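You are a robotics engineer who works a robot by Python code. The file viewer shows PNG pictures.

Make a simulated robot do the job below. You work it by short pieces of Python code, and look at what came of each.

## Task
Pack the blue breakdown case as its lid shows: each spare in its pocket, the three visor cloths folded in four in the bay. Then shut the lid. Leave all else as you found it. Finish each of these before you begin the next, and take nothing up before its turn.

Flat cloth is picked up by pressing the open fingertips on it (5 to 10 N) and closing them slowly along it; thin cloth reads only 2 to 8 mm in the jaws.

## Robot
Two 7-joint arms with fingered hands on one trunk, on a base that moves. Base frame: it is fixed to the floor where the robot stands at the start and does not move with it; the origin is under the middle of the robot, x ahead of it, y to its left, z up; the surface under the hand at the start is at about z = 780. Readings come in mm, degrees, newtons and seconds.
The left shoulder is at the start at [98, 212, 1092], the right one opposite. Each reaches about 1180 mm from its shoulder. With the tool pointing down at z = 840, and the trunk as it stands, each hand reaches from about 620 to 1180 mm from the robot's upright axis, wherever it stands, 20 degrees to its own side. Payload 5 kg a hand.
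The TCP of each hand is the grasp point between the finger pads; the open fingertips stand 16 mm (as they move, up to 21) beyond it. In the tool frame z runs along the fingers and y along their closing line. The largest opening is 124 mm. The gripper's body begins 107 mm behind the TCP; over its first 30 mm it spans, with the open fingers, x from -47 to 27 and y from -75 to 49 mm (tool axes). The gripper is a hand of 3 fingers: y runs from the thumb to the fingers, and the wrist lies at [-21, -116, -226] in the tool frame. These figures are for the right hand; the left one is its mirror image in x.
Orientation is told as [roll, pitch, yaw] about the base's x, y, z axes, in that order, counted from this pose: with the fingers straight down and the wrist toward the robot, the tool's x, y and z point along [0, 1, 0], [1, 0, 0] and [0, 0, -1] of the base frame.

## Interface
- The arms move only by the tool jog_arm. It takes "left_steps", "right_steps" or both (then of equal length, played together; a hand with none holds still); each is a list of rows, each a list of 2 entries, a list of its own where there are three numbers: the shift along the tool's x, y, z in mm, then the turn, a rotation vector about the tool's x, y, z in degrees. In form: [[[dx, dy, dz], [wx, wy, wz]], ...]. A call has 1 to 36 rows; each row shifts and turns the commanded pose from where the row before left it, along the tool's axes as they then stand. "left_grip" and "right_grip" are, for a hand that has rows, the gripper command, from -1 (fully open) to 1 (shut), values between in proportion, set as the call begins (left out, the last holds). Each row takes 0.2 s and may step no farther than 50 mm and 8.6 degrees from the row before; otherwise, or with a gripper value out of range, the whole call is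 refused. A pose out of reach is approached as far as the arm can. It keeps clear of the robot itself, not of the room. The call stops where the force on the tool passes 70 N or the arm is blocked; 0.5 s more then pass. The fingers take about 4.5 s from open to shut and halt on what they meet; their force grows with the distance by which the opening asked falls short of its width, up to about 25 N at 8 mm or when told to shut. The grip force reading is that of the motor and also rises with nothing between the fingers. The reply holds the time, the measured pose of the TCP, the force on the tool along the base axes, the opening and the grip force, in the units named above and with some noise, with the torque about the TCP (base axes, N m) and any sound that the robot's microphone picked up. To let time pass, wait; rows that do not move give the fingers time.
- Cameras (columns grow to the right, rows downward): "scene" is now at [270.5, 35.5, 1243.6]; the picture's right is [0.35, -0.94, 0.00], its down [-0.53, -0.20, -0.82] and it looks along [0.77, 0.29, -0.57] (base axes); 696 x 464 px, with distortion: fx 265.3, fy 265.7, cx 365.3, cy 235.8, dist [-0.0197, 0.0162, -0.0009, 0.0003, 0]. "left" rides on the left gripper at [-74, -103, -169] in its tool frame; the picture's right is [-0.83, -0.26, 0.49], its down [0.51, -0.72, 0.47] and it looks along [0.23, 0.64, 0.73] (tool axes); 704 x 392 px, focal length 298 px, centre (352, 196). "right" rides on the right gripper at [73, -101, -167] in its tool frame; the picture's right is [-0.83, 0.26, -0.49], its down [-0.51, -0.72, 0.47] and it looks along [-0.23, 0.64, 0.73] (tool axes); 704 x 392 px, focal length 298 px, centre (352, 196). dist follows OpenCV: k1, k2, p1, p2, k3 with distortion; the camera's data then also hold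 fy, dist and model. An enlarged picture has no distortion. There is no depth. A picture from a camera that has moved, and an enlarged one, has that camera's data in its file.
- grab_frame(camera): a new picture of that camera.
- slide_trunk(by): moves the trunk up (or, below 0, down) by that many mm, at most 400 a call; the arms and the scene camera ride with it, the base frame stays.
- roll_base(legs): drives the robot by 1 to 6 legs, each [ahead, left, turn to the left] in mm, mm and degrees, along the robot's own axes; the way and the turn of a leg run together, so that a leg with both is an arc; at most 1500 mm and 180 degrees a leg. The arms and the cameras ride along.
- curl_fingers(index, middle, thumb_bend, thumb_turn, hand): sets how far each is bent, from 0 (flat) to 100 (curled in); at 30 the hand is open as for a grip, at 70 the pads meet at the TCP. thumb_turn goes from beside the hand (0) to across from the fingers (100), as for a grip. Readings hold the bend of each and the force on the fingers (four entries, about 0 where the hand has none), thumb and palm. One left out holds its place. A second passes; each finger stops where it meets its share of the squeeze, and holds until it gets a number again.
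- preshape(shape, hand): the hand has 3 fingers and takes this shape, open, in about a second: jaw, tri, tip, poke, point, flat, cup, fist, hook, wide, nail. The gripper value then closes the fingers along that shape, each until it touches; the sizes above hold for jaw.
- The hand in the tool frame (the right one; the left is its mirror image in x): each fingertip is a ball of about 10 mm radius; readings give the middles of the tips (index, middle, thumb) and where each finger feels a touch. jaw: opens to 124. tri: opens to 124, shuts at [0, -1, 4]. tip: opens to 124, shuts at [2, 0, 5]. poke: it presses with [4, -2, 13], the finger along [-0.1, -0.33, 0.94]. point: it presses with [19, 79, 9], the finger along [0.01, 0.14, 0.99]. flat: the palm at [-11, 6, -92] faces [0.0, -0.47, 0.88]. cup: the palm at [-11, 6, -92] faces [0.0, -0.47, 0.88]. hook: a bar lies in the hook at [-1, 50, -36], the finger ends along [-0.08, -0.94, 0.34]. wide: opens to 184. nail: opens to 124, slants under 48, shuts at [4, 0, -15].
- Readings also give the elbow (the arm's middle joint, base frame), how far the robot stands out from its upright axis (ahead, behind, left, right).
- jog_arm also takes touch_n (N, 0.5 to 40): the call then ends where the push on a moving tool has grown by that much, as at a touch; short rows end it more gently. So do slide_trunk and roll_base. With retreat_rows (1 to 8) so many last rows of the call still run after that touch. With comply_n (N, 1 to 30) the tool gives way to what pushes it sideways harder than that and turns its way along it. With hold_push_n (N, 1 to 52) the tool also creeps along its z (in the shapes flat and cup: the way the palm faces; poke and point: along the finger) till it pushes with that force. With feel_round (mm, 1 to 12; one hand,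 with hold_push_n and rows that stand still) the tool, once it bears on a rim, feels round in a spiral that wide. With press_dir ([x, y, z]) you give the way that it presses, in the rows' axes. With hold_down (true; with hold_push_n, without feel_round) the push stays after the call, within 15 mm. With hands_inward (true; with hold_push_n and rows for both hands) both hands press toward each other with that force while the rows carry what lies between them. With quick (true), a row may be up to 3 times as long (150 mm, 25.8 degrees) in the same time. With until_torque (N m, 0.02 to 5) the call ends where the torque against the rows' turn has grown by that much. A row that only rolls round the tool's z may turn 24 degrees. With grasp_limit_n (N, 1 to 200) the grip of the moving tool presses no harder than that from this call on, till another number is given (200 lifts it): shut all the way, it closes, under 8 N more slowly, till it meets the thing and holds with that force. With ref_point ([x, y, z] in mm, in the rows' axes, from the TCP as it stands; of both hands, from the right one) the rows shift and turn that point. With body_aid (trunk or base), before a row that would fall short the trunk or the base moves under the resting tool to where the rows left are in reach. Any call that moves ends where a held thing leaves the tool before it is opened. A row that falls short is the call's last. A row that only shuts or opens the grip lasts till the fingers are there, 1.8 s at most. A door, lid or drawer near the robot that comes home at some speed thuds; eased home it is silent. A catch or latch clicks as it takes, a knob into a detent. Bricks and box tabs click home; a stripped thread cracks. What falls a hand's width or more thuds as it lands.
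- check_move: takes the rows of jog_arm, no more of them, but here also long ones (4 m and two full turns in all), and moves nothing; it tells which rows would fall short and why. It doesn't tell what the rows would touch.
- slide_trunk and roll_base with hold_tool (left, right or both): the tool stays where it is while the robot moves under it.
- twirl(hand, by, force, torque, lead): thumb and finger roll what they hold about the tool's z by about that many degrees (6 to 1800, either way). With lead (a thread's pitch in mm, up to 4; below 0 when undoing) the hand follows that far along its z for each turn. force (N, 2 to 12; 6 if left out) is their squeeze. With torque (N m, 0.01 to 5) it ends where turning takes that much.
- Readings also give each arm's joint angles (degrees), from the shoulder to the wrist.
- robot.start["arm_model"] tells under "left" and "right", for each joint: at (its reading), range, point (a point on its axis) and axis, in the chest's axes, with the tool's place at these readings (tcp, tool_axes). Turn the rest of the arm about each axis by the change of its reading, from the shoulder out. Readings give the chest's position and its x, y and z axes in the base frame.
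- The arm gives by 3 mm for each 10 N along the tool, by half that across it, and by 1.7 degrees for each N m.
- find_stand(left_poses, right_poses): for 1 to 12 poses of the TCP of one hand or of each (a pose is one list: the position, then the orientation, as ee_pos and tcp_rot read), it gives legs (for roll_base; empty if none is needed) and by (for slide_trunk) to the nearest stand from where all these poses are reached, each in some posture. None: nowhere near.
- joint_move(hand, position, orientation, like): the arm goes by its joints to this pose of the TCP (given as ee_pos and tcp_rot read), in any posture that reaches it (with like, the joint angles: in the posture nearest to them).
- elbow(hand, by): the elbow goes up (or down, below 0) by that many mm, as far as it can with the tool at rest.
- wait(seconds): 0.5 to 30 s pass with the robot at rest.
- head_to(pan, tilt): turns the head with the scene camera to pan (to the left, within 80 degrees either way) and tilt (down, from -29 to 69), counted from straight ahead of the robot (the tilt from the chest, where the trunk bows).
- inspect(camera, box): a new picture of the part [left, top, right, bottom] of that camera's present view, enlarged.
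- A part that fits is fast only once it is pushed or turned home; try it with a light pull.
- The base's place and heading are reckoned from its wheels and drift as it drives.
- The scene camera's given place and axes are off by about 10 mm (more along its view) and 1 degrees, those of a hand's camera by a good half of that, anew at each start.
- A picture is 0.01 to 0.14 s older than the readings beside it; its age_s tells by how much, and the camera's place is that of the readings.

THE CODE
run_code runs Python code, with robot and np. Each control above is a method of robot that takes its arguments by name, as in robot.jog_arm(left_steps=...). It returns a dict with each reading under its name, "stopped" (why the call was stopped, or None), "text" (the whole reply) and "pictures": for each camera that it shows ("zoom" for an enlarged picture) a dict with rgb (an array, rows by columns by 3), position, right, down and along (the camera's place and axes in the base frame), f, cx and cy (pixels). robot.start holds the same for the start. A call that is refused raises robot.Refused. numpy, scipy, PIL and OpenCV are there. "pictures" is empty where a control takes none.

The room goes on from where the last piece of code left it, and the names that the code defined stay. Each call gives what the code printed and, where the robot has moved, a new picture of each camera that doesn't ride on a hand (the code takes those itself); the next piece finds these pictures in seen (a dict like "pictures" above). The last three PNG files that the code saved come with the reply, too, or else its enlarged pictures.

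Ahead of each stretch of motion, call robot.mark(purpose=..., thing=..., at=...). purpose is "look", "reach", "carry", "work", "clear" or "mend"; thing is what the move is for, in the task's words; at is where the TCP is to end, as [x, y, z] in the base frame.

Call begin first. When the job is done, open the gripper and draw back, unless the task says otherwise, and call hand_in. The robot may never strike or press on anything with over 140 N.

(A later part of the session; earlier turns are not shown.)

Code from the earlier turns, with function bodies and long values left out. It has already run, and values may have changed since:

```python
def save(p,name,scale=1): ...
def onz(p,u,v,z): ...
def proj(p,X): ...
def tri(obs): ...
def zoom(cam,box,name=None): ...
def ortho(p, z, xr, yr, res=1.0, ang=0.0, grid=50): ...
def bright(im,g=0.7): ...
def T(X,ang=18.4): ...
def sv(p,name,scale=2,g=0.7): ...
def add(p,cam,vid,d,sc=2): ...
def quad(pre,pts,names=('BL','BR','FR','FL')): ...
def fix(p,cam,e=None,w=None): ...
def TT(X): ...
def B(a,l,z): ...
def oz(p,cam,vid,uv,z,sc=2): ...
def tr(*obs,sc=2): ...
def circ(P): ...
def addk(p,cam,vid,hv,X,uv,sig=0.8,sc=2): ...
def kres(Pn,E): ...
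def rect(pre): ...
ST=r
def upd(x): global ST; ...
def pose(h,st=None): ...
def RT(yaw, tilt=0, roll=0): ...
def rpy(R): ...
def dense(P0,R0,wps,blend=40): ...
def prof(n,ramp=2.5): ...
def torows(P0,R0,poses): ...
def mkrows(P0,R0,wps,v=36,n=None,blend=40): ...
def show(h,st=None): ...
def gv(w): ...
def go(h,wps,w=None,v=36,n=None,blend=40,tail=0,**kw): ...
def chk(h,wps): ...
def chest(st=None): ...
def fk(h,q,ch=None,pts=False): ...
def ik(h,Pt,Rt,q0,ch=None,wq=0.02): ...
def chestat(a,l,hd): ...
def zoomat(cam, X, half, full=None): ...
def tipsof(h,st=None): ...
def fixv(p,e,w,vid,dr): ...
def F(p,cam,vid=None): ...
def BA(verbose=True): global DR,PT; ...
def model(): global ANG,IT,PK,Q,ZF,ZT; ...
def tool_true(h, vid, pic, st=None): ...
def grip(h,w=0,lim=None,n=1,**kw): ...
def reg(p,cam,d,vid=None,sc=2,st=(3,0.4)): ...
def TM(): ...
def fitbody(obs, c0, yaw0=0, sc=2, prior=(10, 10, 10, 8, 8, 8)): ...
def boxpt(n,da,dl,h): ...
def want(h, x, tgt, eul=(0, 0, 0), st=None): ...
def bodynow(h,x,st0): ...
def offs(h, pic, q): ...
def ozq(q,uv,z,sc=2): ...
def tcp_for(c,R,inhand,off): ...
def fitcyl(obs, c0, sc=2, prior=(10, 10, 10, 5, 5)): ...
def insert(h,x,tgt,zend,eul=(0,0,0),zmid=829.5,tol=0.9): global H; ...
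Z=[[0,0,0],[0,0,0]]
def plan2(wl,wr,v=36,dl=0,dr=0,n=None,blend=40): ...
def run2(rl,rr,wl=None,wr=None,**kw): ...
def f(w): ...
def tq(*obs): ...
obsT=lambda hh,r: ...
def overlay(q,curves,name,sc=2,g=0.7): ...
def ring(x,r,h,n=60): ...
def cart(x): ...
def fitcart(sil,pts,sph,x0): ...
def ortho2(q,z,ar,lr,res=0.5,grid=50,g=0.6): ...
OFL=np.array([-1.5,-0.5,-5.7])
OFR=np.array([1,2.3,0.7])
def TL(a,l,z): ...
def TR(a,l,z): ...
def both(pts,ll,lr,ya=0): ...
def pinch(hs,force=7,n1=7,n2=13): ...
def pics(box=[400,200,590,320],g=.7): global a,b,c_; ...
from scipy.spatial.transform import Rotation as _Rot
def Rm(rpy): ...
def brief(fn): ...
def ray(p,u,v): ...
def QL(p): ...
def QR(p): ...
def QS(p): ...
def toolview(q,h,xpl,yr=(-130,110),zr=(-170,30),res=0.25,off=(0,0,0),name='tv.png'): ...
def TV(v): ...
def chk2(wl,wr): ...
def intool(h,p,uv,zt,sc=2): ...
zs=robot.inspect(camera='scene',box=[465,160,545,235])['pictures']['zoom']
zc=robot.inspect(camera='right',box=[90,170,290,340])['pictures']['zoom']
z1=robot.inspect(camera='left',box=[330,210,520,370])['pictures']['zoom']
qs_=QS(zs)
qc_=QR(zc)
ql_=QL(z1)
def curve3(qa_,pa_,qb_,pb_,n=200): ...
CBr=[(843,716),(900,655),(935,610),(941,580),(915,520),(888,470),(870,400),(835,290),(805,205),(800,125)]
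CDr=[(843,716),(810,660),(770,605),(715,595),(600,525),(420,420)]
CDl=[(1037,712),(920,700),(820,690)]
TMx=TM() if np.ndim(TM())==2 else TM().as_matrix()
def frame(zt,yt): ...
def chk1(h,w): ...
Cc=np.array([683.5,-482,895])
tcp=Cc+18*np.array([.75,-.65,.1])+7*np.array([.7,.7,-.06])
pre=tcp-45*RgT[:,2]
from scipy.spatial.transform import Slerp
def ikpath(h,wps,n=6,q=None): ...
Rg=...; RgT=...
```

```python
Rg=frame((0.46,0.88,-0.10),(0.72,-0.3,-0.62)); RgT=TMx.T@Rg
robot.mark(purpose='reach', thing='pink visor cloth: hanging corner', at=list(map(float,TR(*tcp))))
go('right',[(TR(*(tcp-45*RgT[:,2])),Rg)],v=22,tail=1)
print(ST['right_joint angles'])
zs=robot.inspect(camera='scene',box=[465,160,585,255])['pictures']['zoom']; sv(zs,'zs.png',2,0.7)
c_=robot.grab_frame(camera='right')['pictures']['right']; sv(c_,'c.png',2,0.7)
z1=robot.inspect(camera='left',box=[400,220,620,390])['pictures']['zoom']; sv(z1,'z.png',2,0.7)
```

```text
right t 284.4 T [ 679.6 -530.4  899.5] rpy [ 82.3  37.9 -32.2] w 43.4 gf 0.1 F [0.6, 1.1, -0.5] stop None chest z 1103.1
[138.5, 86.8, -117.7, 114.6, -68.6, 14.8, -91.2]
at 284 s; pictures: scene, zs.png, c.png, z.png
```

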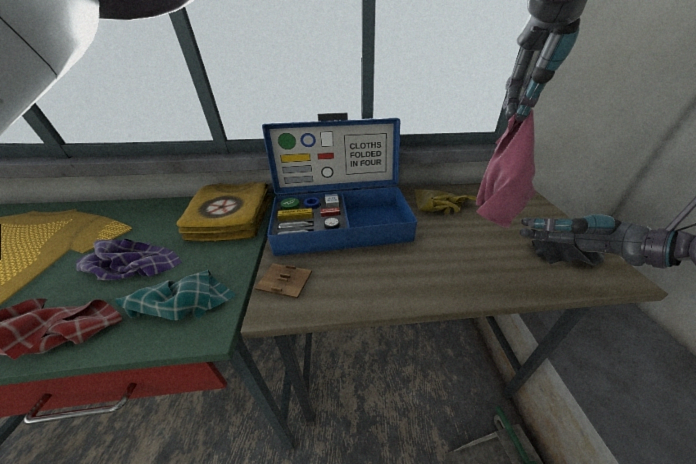

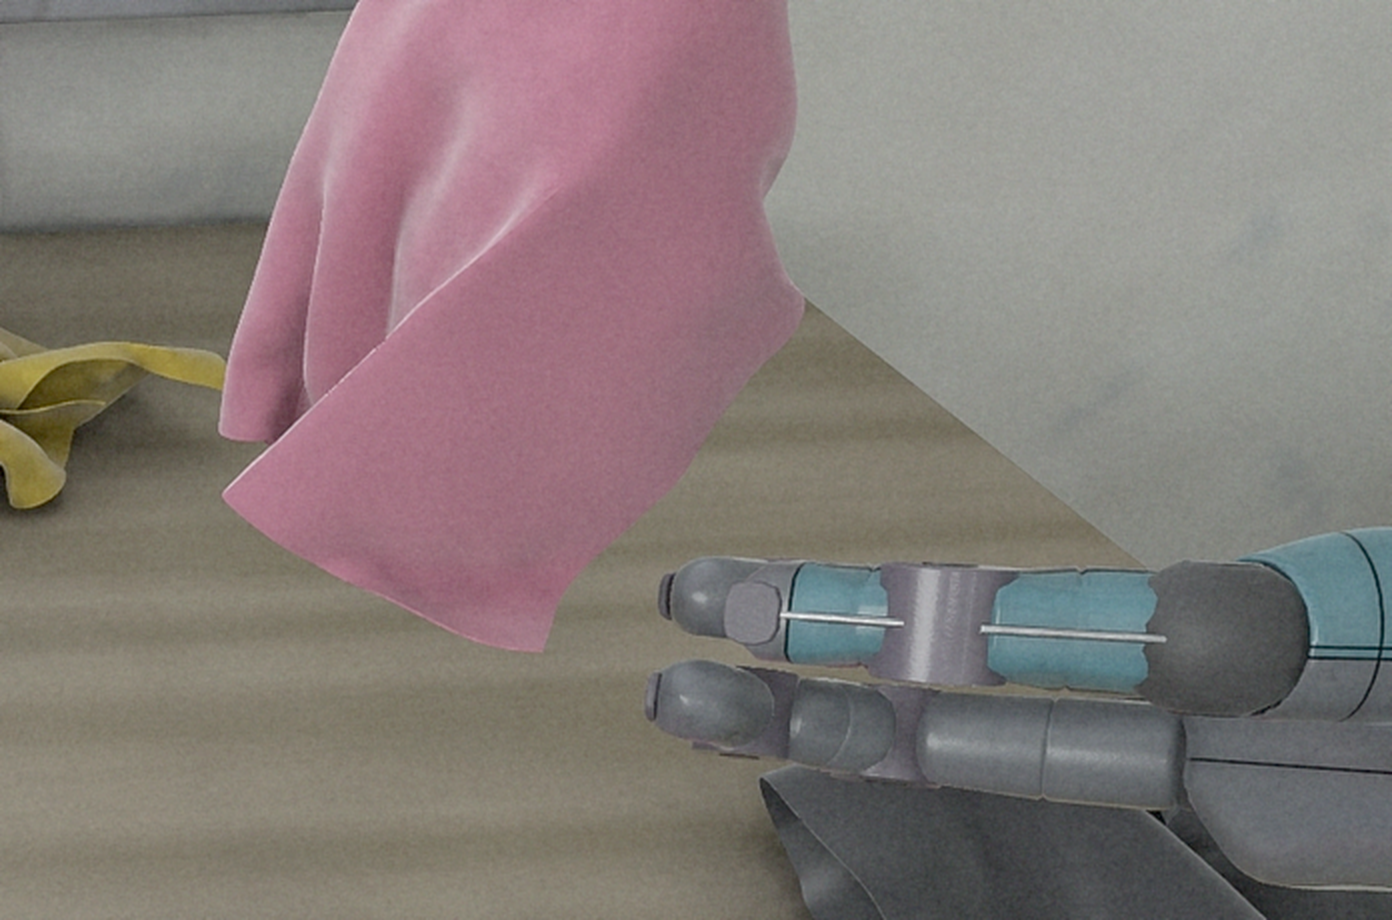

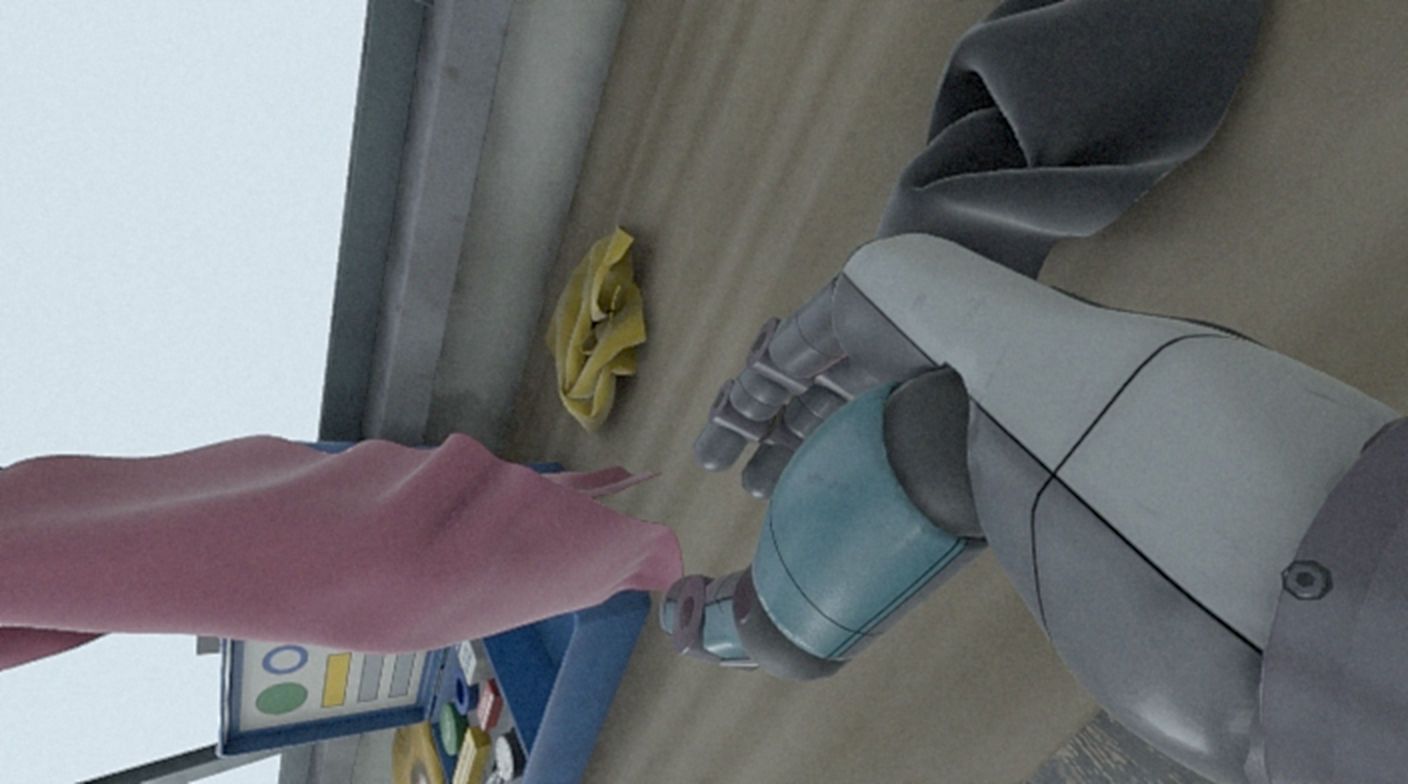

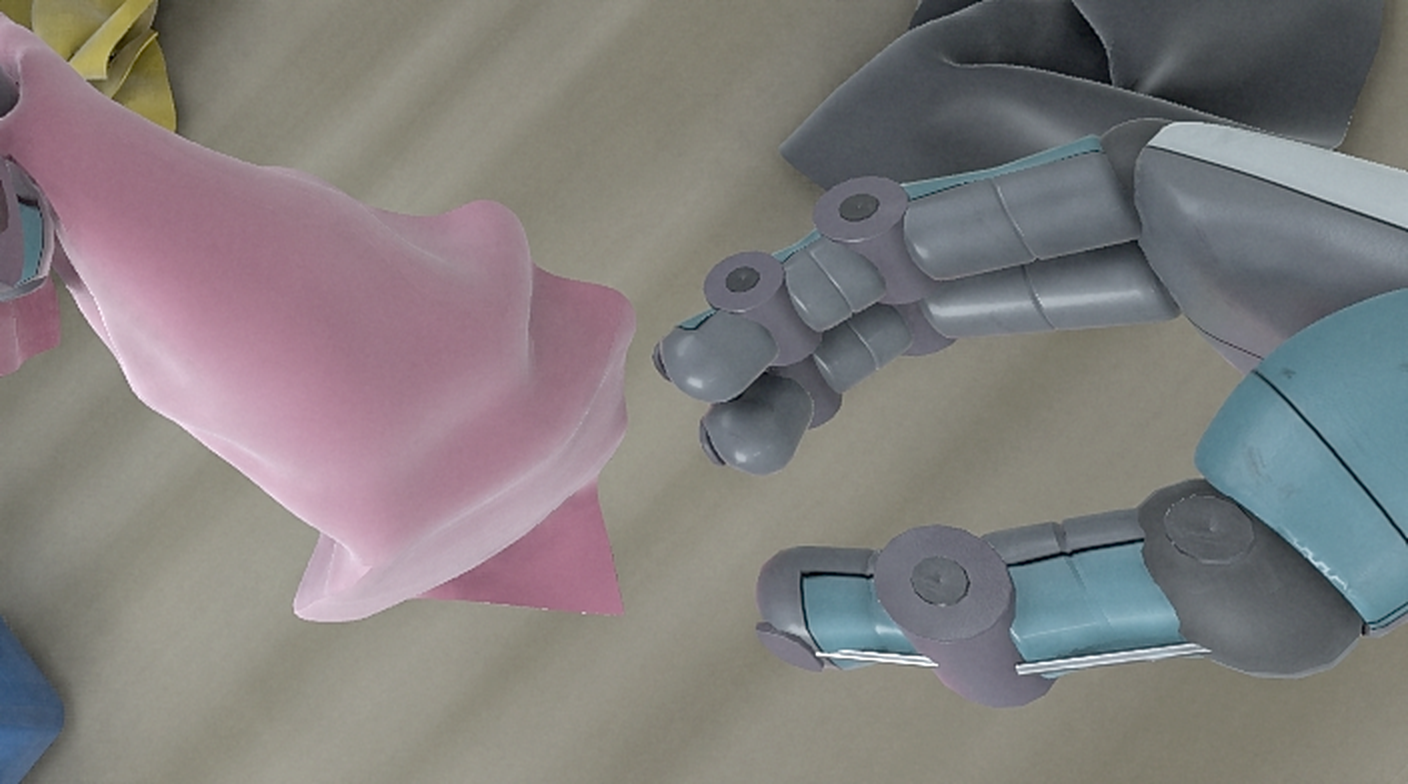

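```python
qs_=QS(zs); ql_=QL(z1)
pred=[TT(t+B(*OFR)) for t in tipsof('right')]
meas=[tq((qs_,u1),(ql_,u2)) for u1,u2 in [((708,596),(706,360)),((696,700),(750,432)),((778,612),(803,600))]]
for p_,m_ in zip(pred,meas): print(np.round(p_,1),m_, np.round(m_[0]-p_,1))
print('C',tq((qs_,(543,652)),(ql_,(624,613))))
```

```text
[ 707.6 -537.8  886.9] (array([ 708.9, -540.3,  887.6]), [1.7, 1.7]) [ 1.3 -2.5  0.7]
[ 694.3 -533.3  867.4] (array([ 694.5, -535.5,  869. ]), [1.2, 1.2]) [ 0.2 -2.2  1.6]
[ 659.9 -511.5  920.3] (array([ 660.8, -512.5,  919.8]), [0.8, 0.8]) [ 0.8 -1.  -0.5]
C (array([ 684.5, -483.2,  894.2]), [0.6, 0.6])
at 284 s; pictures: none, as the robot has not moved
```

```python
tcp2=tcp+4*RgT[:,2]
for X in [(684.5,-483,894.5),(697,-492,893),(705,-500,898),(704,-507,910),(695,-469,892),(709,-457,893)]: print(X,np.round(RgT.T@(np.array(X)-tcp2)))
go('right',[(TR(*tcp2),Rg)],v=14)
grip('right',0,n=8)
zs=robot.inspect(camera='scene',box=[465,160,585,255])['pictures']['zoom']; sv(zs,'zs.png',2,0.7)
c_=robot.grab_frame(camera='right')['pictures']['right']; sv(c_,'c.png',2,0.7)
z1=robot.inspect(camera='left',box=[400,220,620,390])['pictures']['zoom']; sv(z1,'z.png',2,0.7)
```

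```text
(684.5, -483, 894.5) [-13. -13.  -7.]
(697, -492, 893) [-5.  0. -9.]
(705, -500, 898) [  5.   6. -13.]
(704, -507, 910) [ 16.   1. -20.]
(695, -469, 892) [-12. -10.  11.]
(709, -457, 893) [-5. -7. 28.]
right t 285.9 T [ 703.6 -487.7  895.4] rpy [ 82.8  38.  -31.9] w 43.4 gf 0.1 F [0.7, 1.2, -0.4] stop None chest z 1103.1
right t 289.9 T [ 703.4 -488.   895.3] rpy [ 82.8  38.1 -31.9] w 0.0 gf 25.1 F [0.6, 1.0, -0.3] stop None chest z 1103.1
  tips [[8.8, 3.2, 4.4], [-16.0, 0.6, 4.5], [-1.4, -9.0, 4.5]] [0.0, 0.0, 0.0, 0.0, 0.1, 0.0]
at 292 s; pictures: scene, zs.png, c.png, z.png
```

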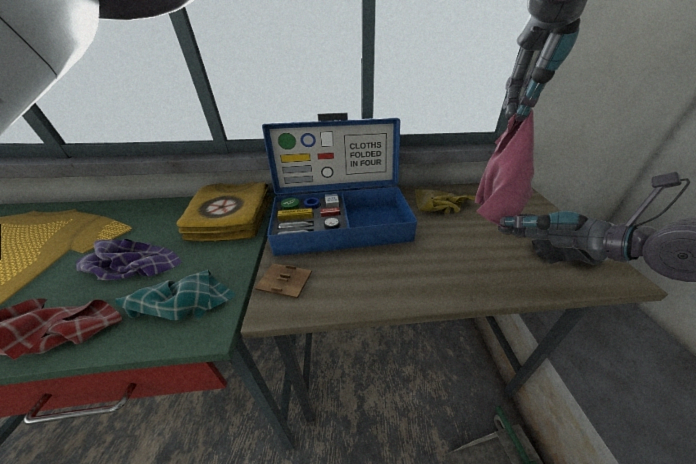

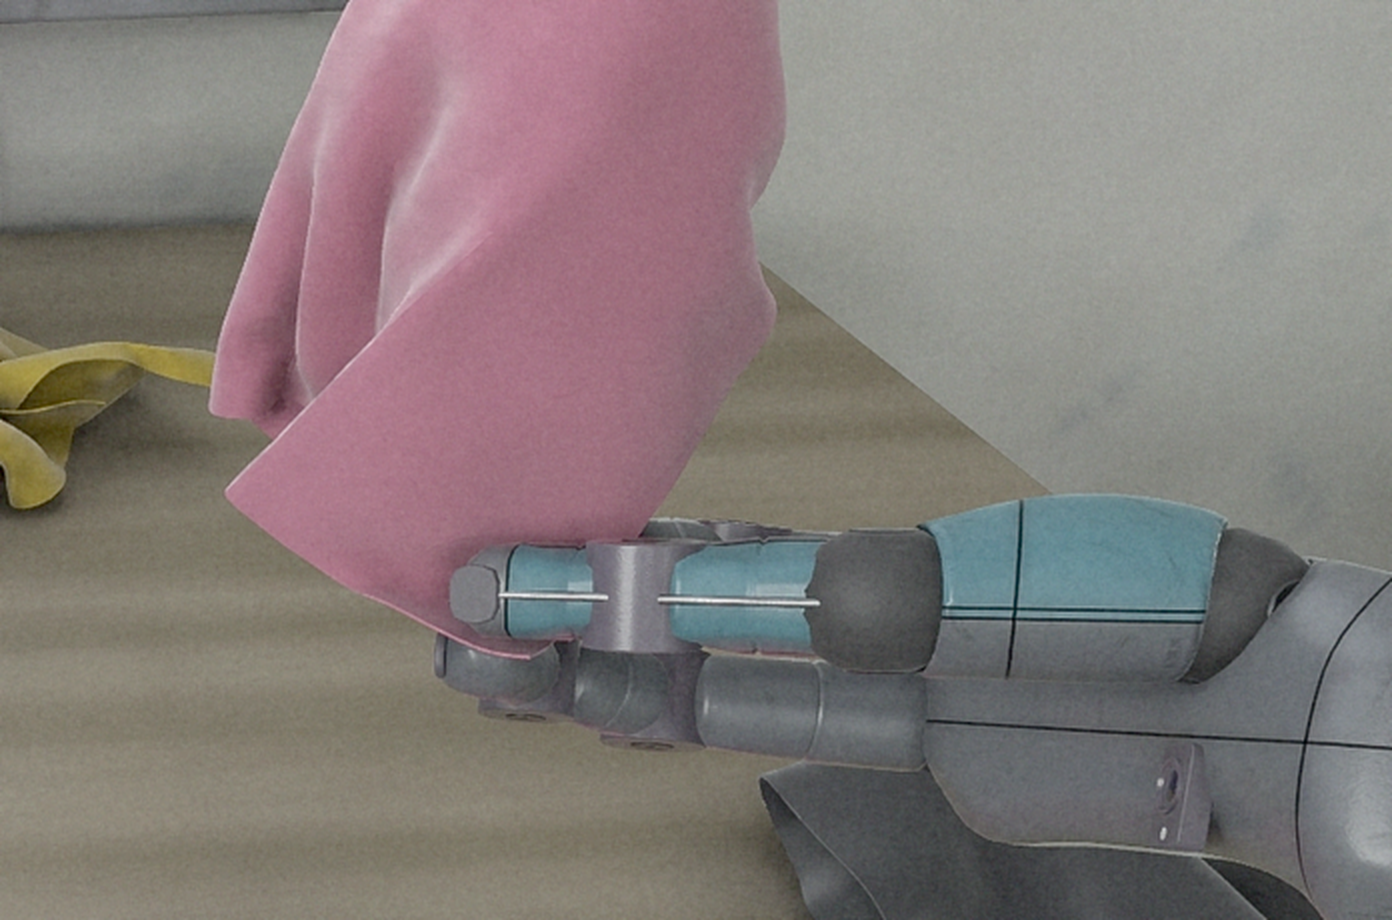

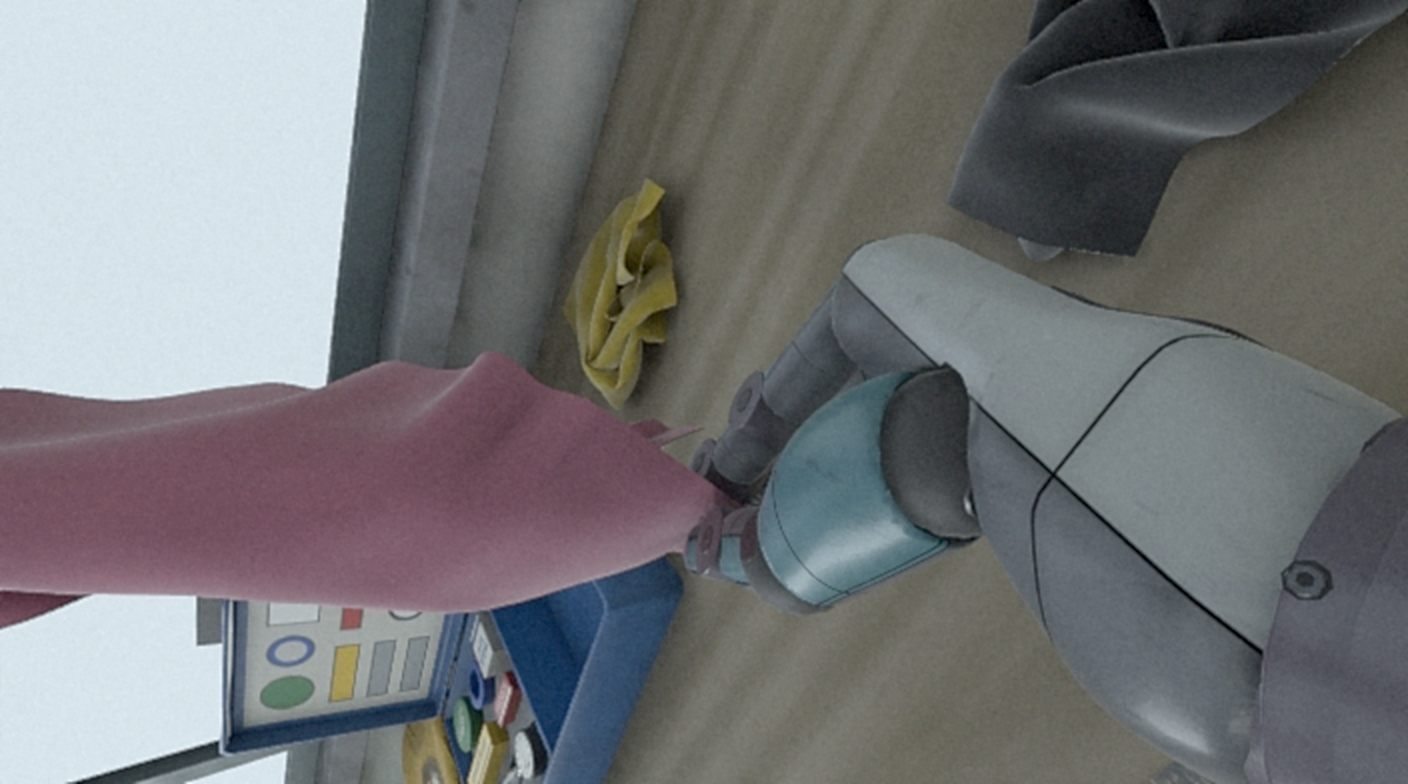

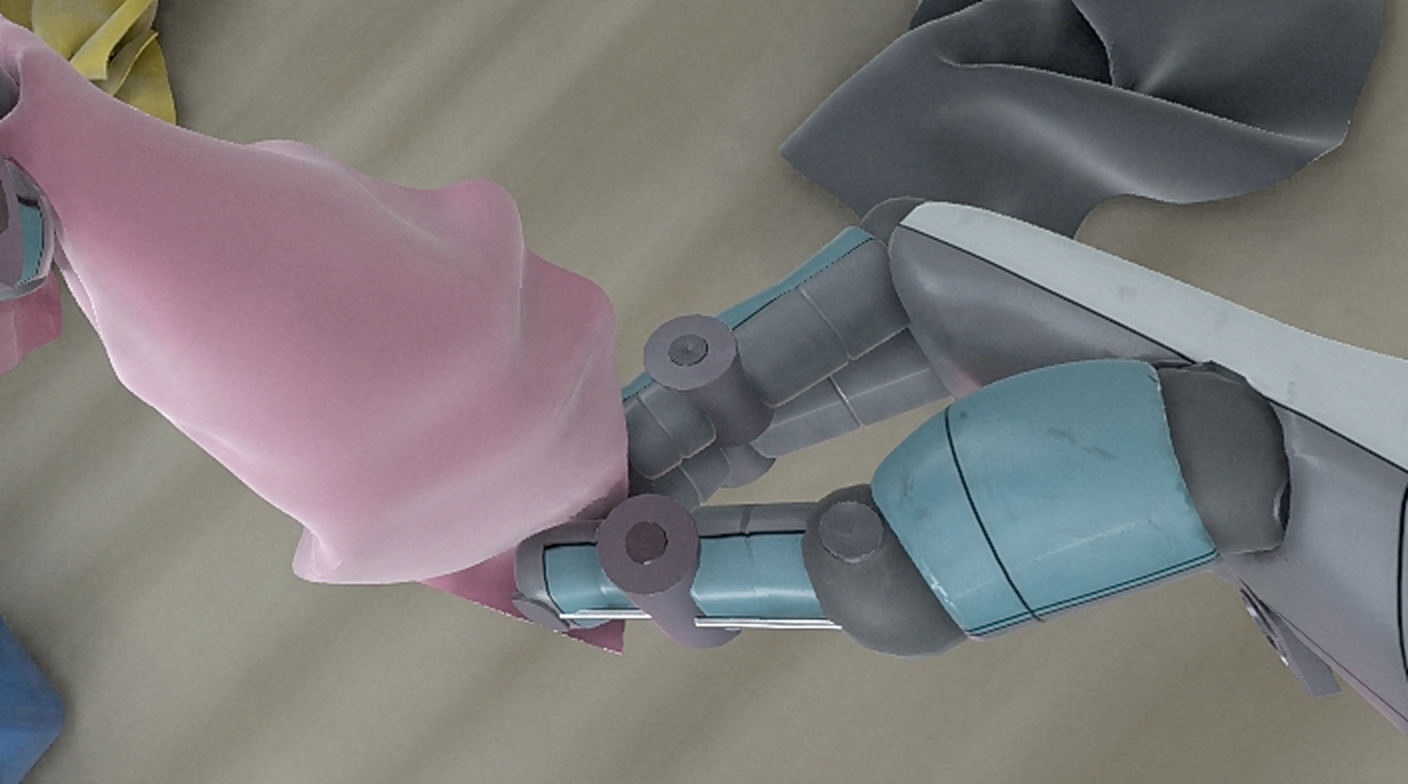

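```python
wl1=[(TL(745,-410,1065),RT(-15,0,-15)),(TL(735,-375,1000),RT(-12,0,-30))]
wr1=[(TR(705,-555,960),RT(-28,-15,60)),(TR(712,-540,1065),RT(-22,0,30))]
wl2=[(TL(735,-372,992),RT(-12,0,-33)),(TL(700,-320,900),RT(-10,0,-60))]
wr2=[(TR(713,-538,1072),RT(-22,0,28)),(TR(720,-480,1135),RT(-15,0,0))]
t_=chk2(wl1+wl2,wr1+wr2); print(t_)
def simd(rl,rr):
    Pl,Rl=pose('left');Pr,Rr=pose('right'); out=[]
    for x1,x2 in zip(rl,rr):
        Pl=Pl+Rl@np.array(x1[0]); Rl=Rl@_Rot.from_rotvec(x1[1],degrees=True).as_matrix()
        Pr=Pr+Rr@np.array(x2[0]); Rr=Rr@_Rot.from_rotvec(x2[1],degrees=True).as_matrix()
        cl=Pl+Rl@np.array([-74,-103,-169]); cr=Pr+Rr@np.array([73,-101,-167])
        out.append((round(np.linalg.norm(Pl+B(*OFL)-Pr-B(*OFR))),round(np.linalg.norm(cl-cr))))
    return out
rl,rr=plan2(wl1,wr1,v=20,blend=60); print(simd(rl,rr))
```

```text
every row is in reach
[(216, 275), (208, 271), (195, 267), (186, 266), (180, 267), (175, 270), (173, 275), (173, 280), (175, 287), (178, 289), (179, 282), (179, 272), (177, 260), (175, 248), (175, 237), (175, 226), (175, 216), (177, 207), (178, 202), (179, 201)]
at 296 s; pictures: scene
```

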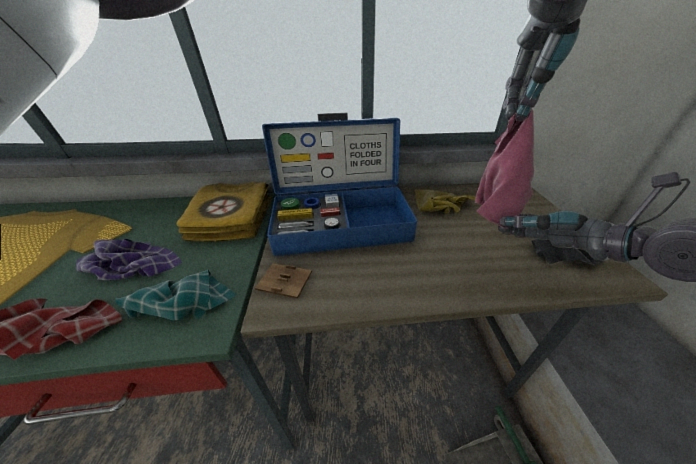

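```python
robot.mark(purpose='work', thing='pink visor cloth: hang from one corner', at=list(map(float,TR(720,-480,1135))))
run2(rl,rr)
pics([400,80,600,290],0.75)
```

```text
left t 300.2 T [ 736.4 -374.7 1005.7] rpy [-29.9   0.1 -12. ] w 0.0 gf 25.0 F [0.6, 0.3, -0.2] stop None chest z 1102.4
right t 300.2 T [ 710.  -542.2 1064.8] rpy [ 30.2   0.  -22.3] w 0.0 gf 25.7 F [0.4, 0.2, -0.7] stop None chest z 1102.4
at 302 s; pictures: scene, a.png, c.png, b.png
```

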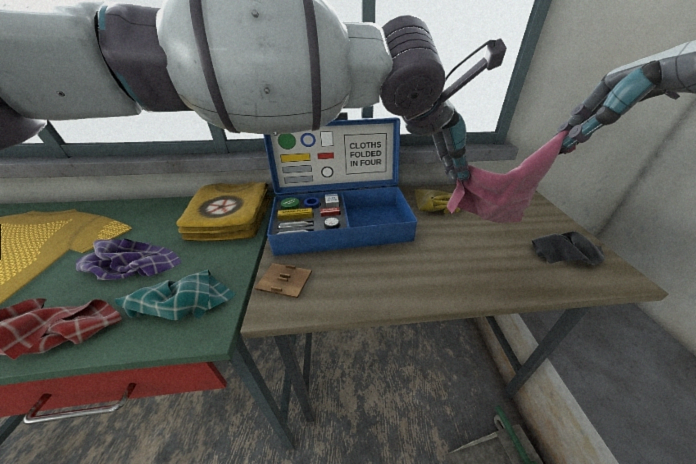

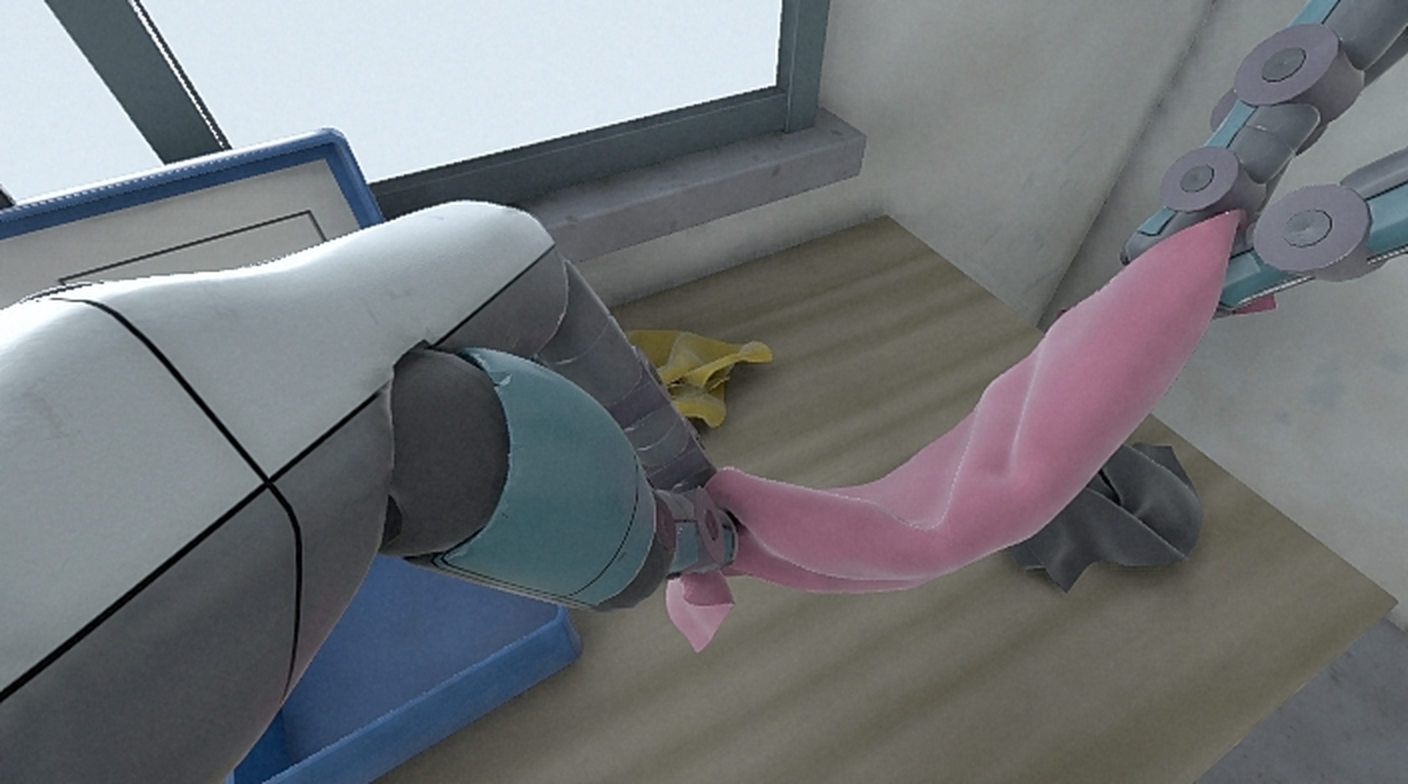

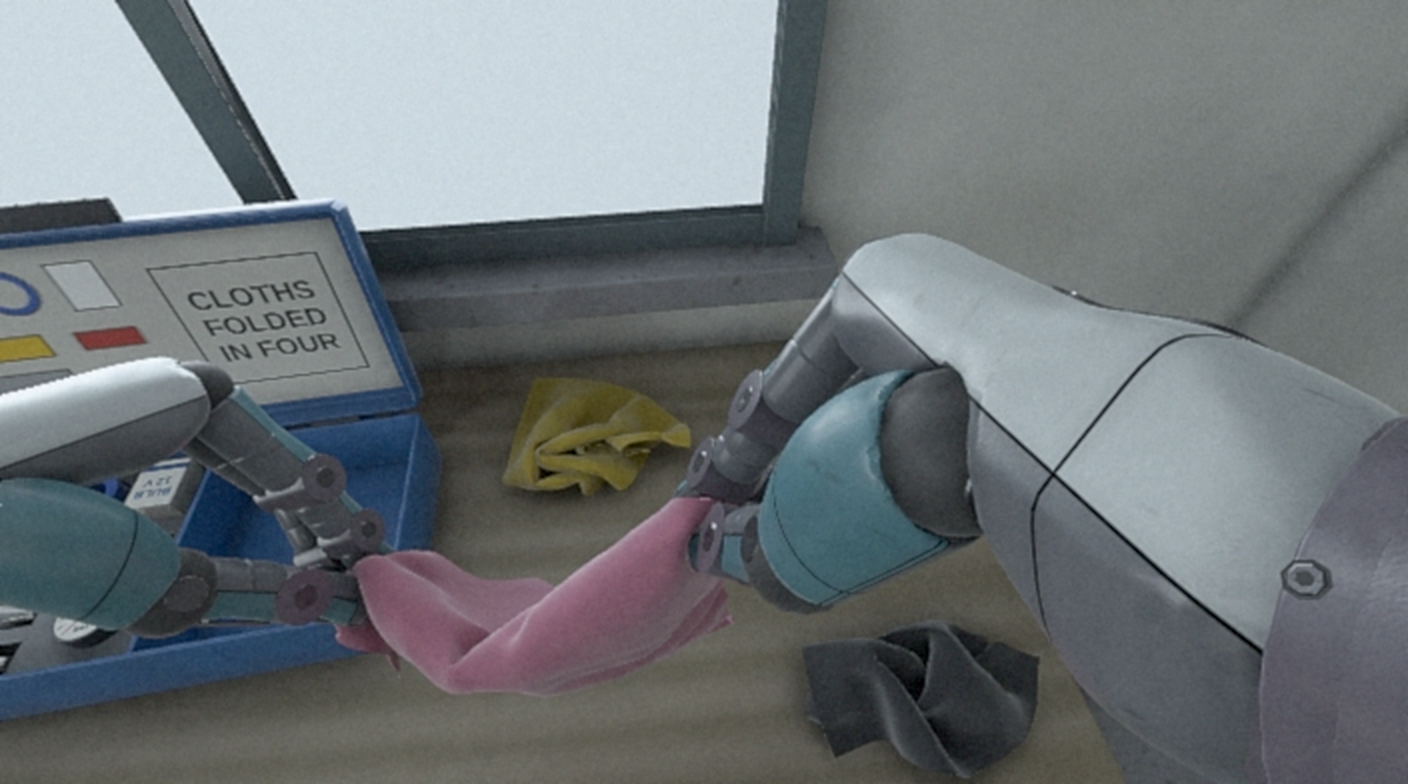

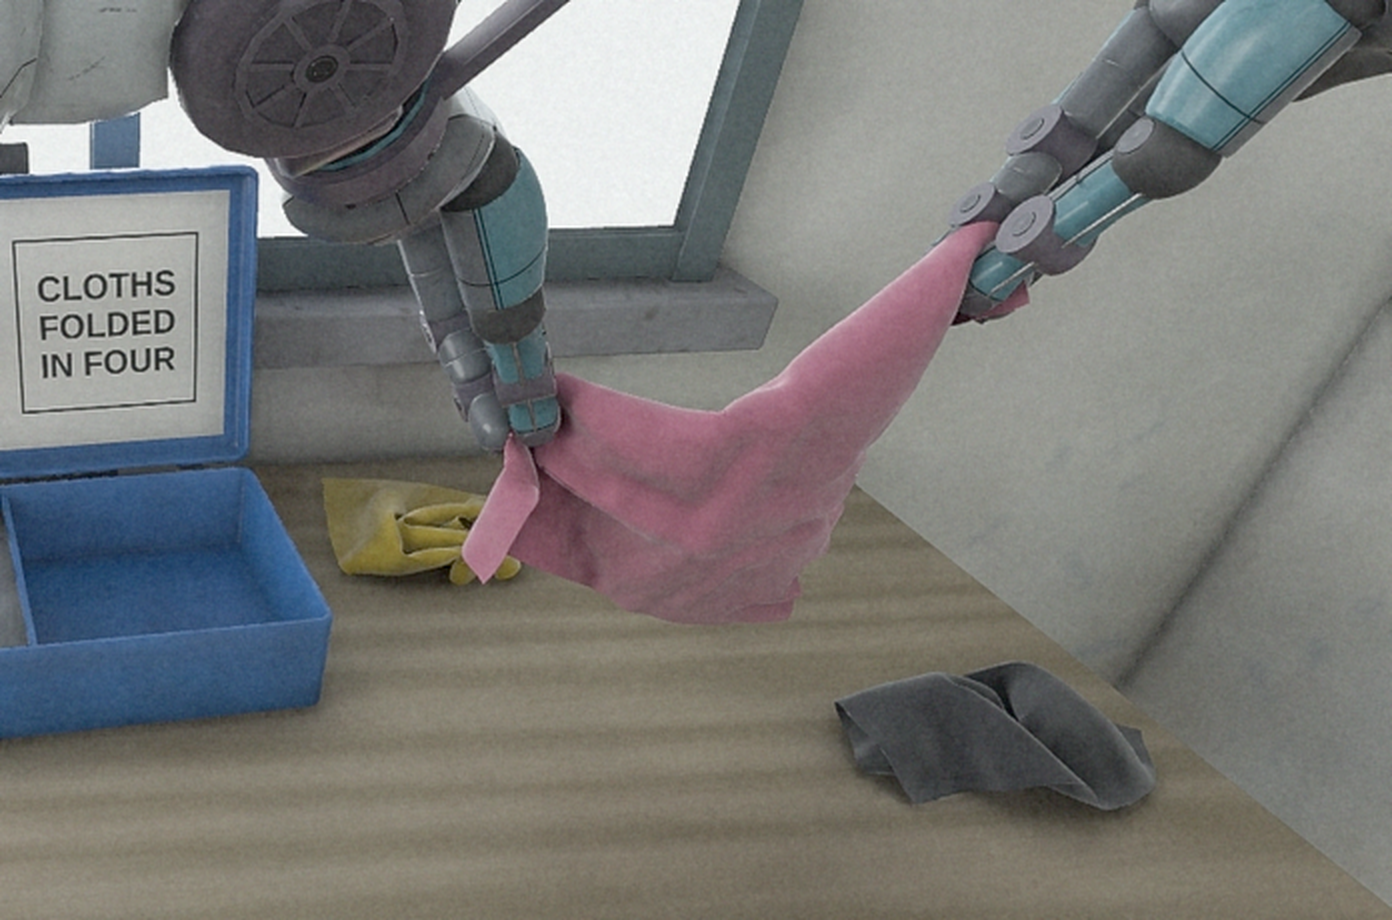

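```python
rl,rr=plan2(wl2,wr2,v=16,blend=20,dl=3,dr=3)
print(len(rl))
run2(rl+[Z]*3,rr+[Z]*3,wl=44)
pics([420,70,580,290],0.75)
```

```text
16
left t 309.0 T [ 701.3 -319.5  905.2] rpy [-60.2   0.   -9.9] w 43.7 gf 0.0 F [0.5, 0.2, -0.6] stop None chest z 1103.5
right t 309.0 T [ 718.8 -481.8 1134.5] rpy [  0.    0.  -14.8] w 0.0 gf 25.3 F [0.3, 0.1, -0.7] stop None chest z 1103.5
at 311 s; pictures: scene, a.png, c.png, b.png
```

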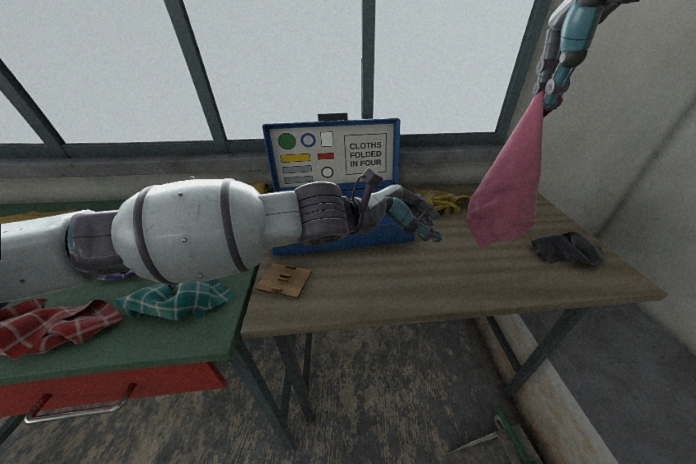

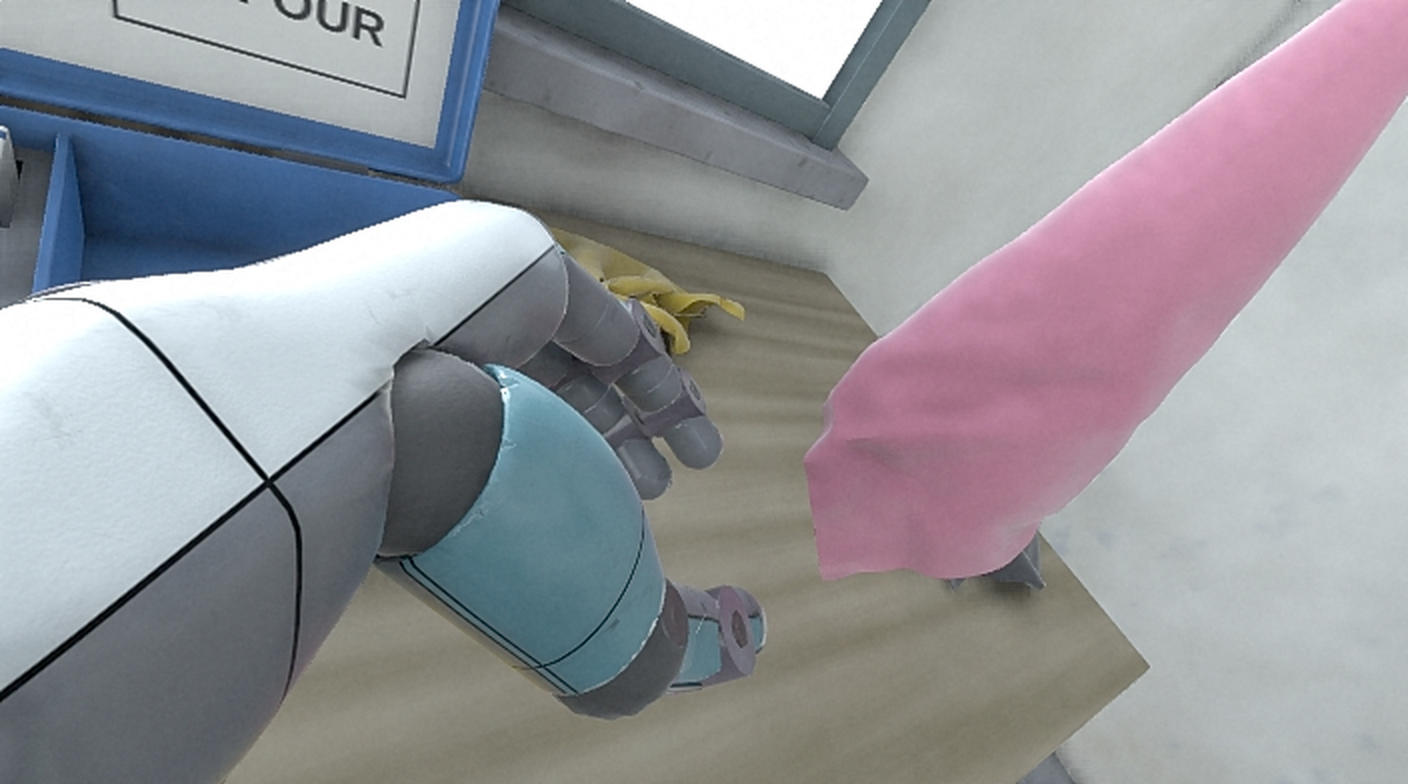

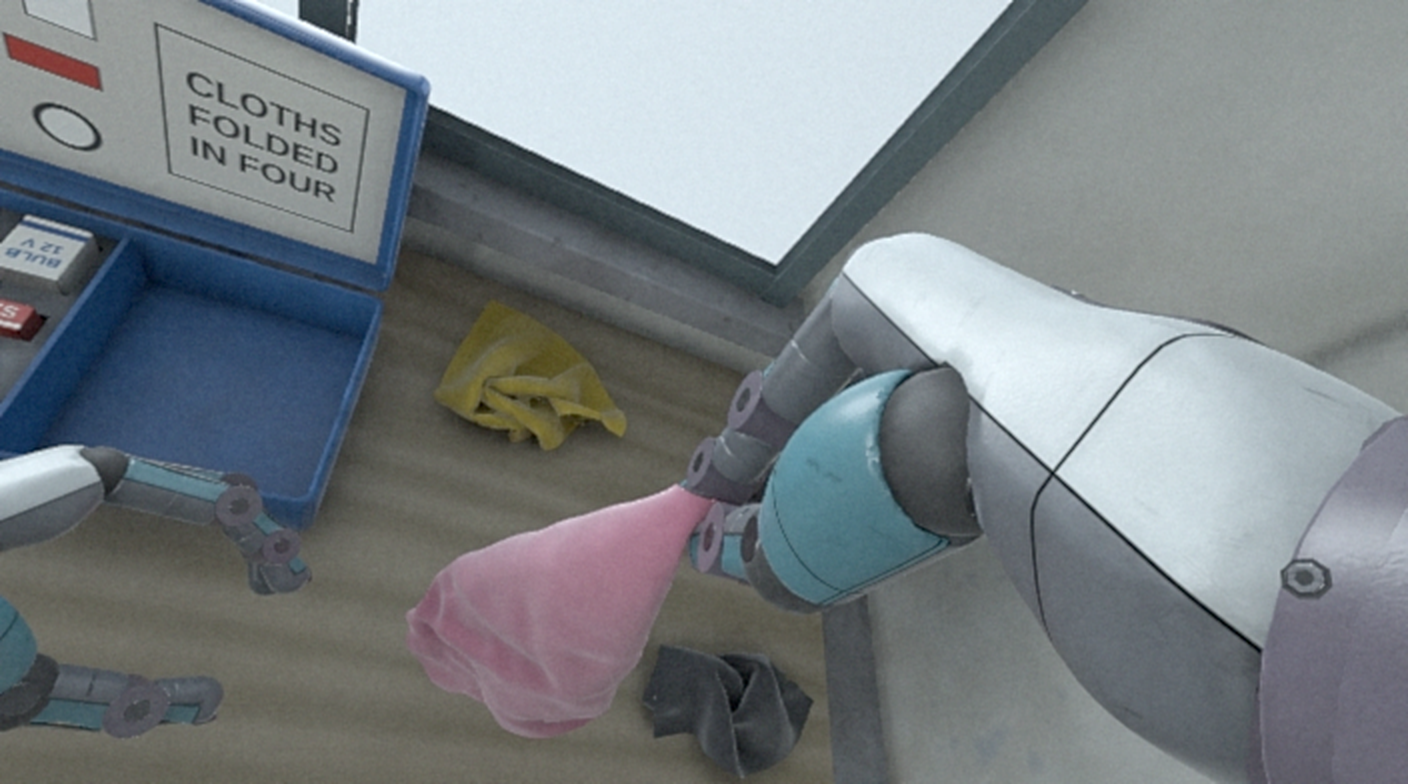

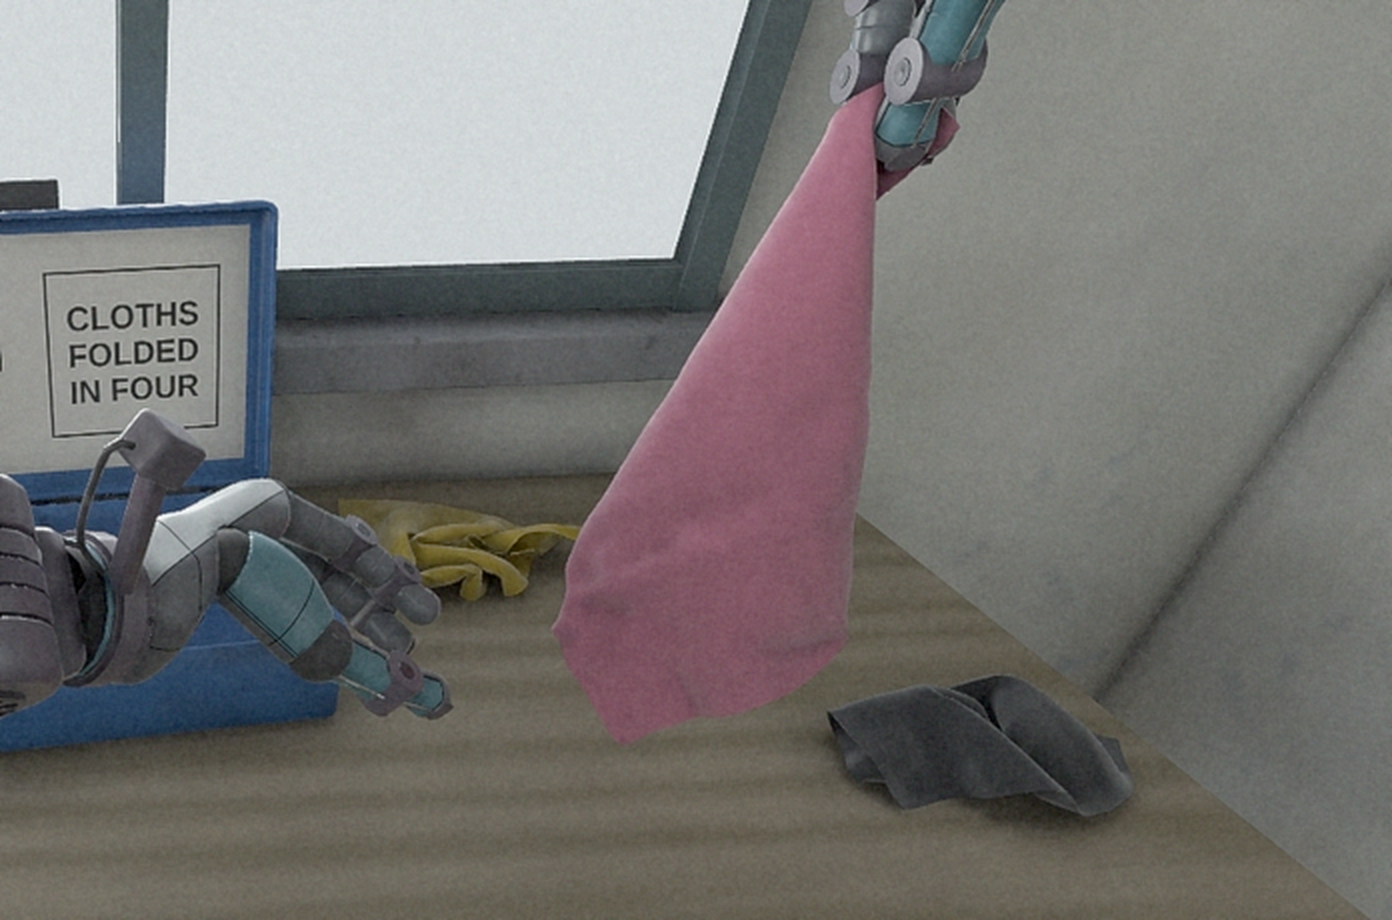

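```python
zs=robot.inspect(camera='scene',box=[460,165,570,255])['pictures']['zoom']; sv(zs,'zs.png',2,0.8)
zc=robot.inspect(camera='right',box=[190,230,400,385])['pictures']['zoom']; sv(zc,'zc.png',2,0.9)
z1=robot.inspect(camera='left',box=[390,140,640,310])['pictures']['zoom']; sv(z1,'z.png',2,1.1)
```

```text
at 316 s; pictures: zs.png, zc.png, z.png
```

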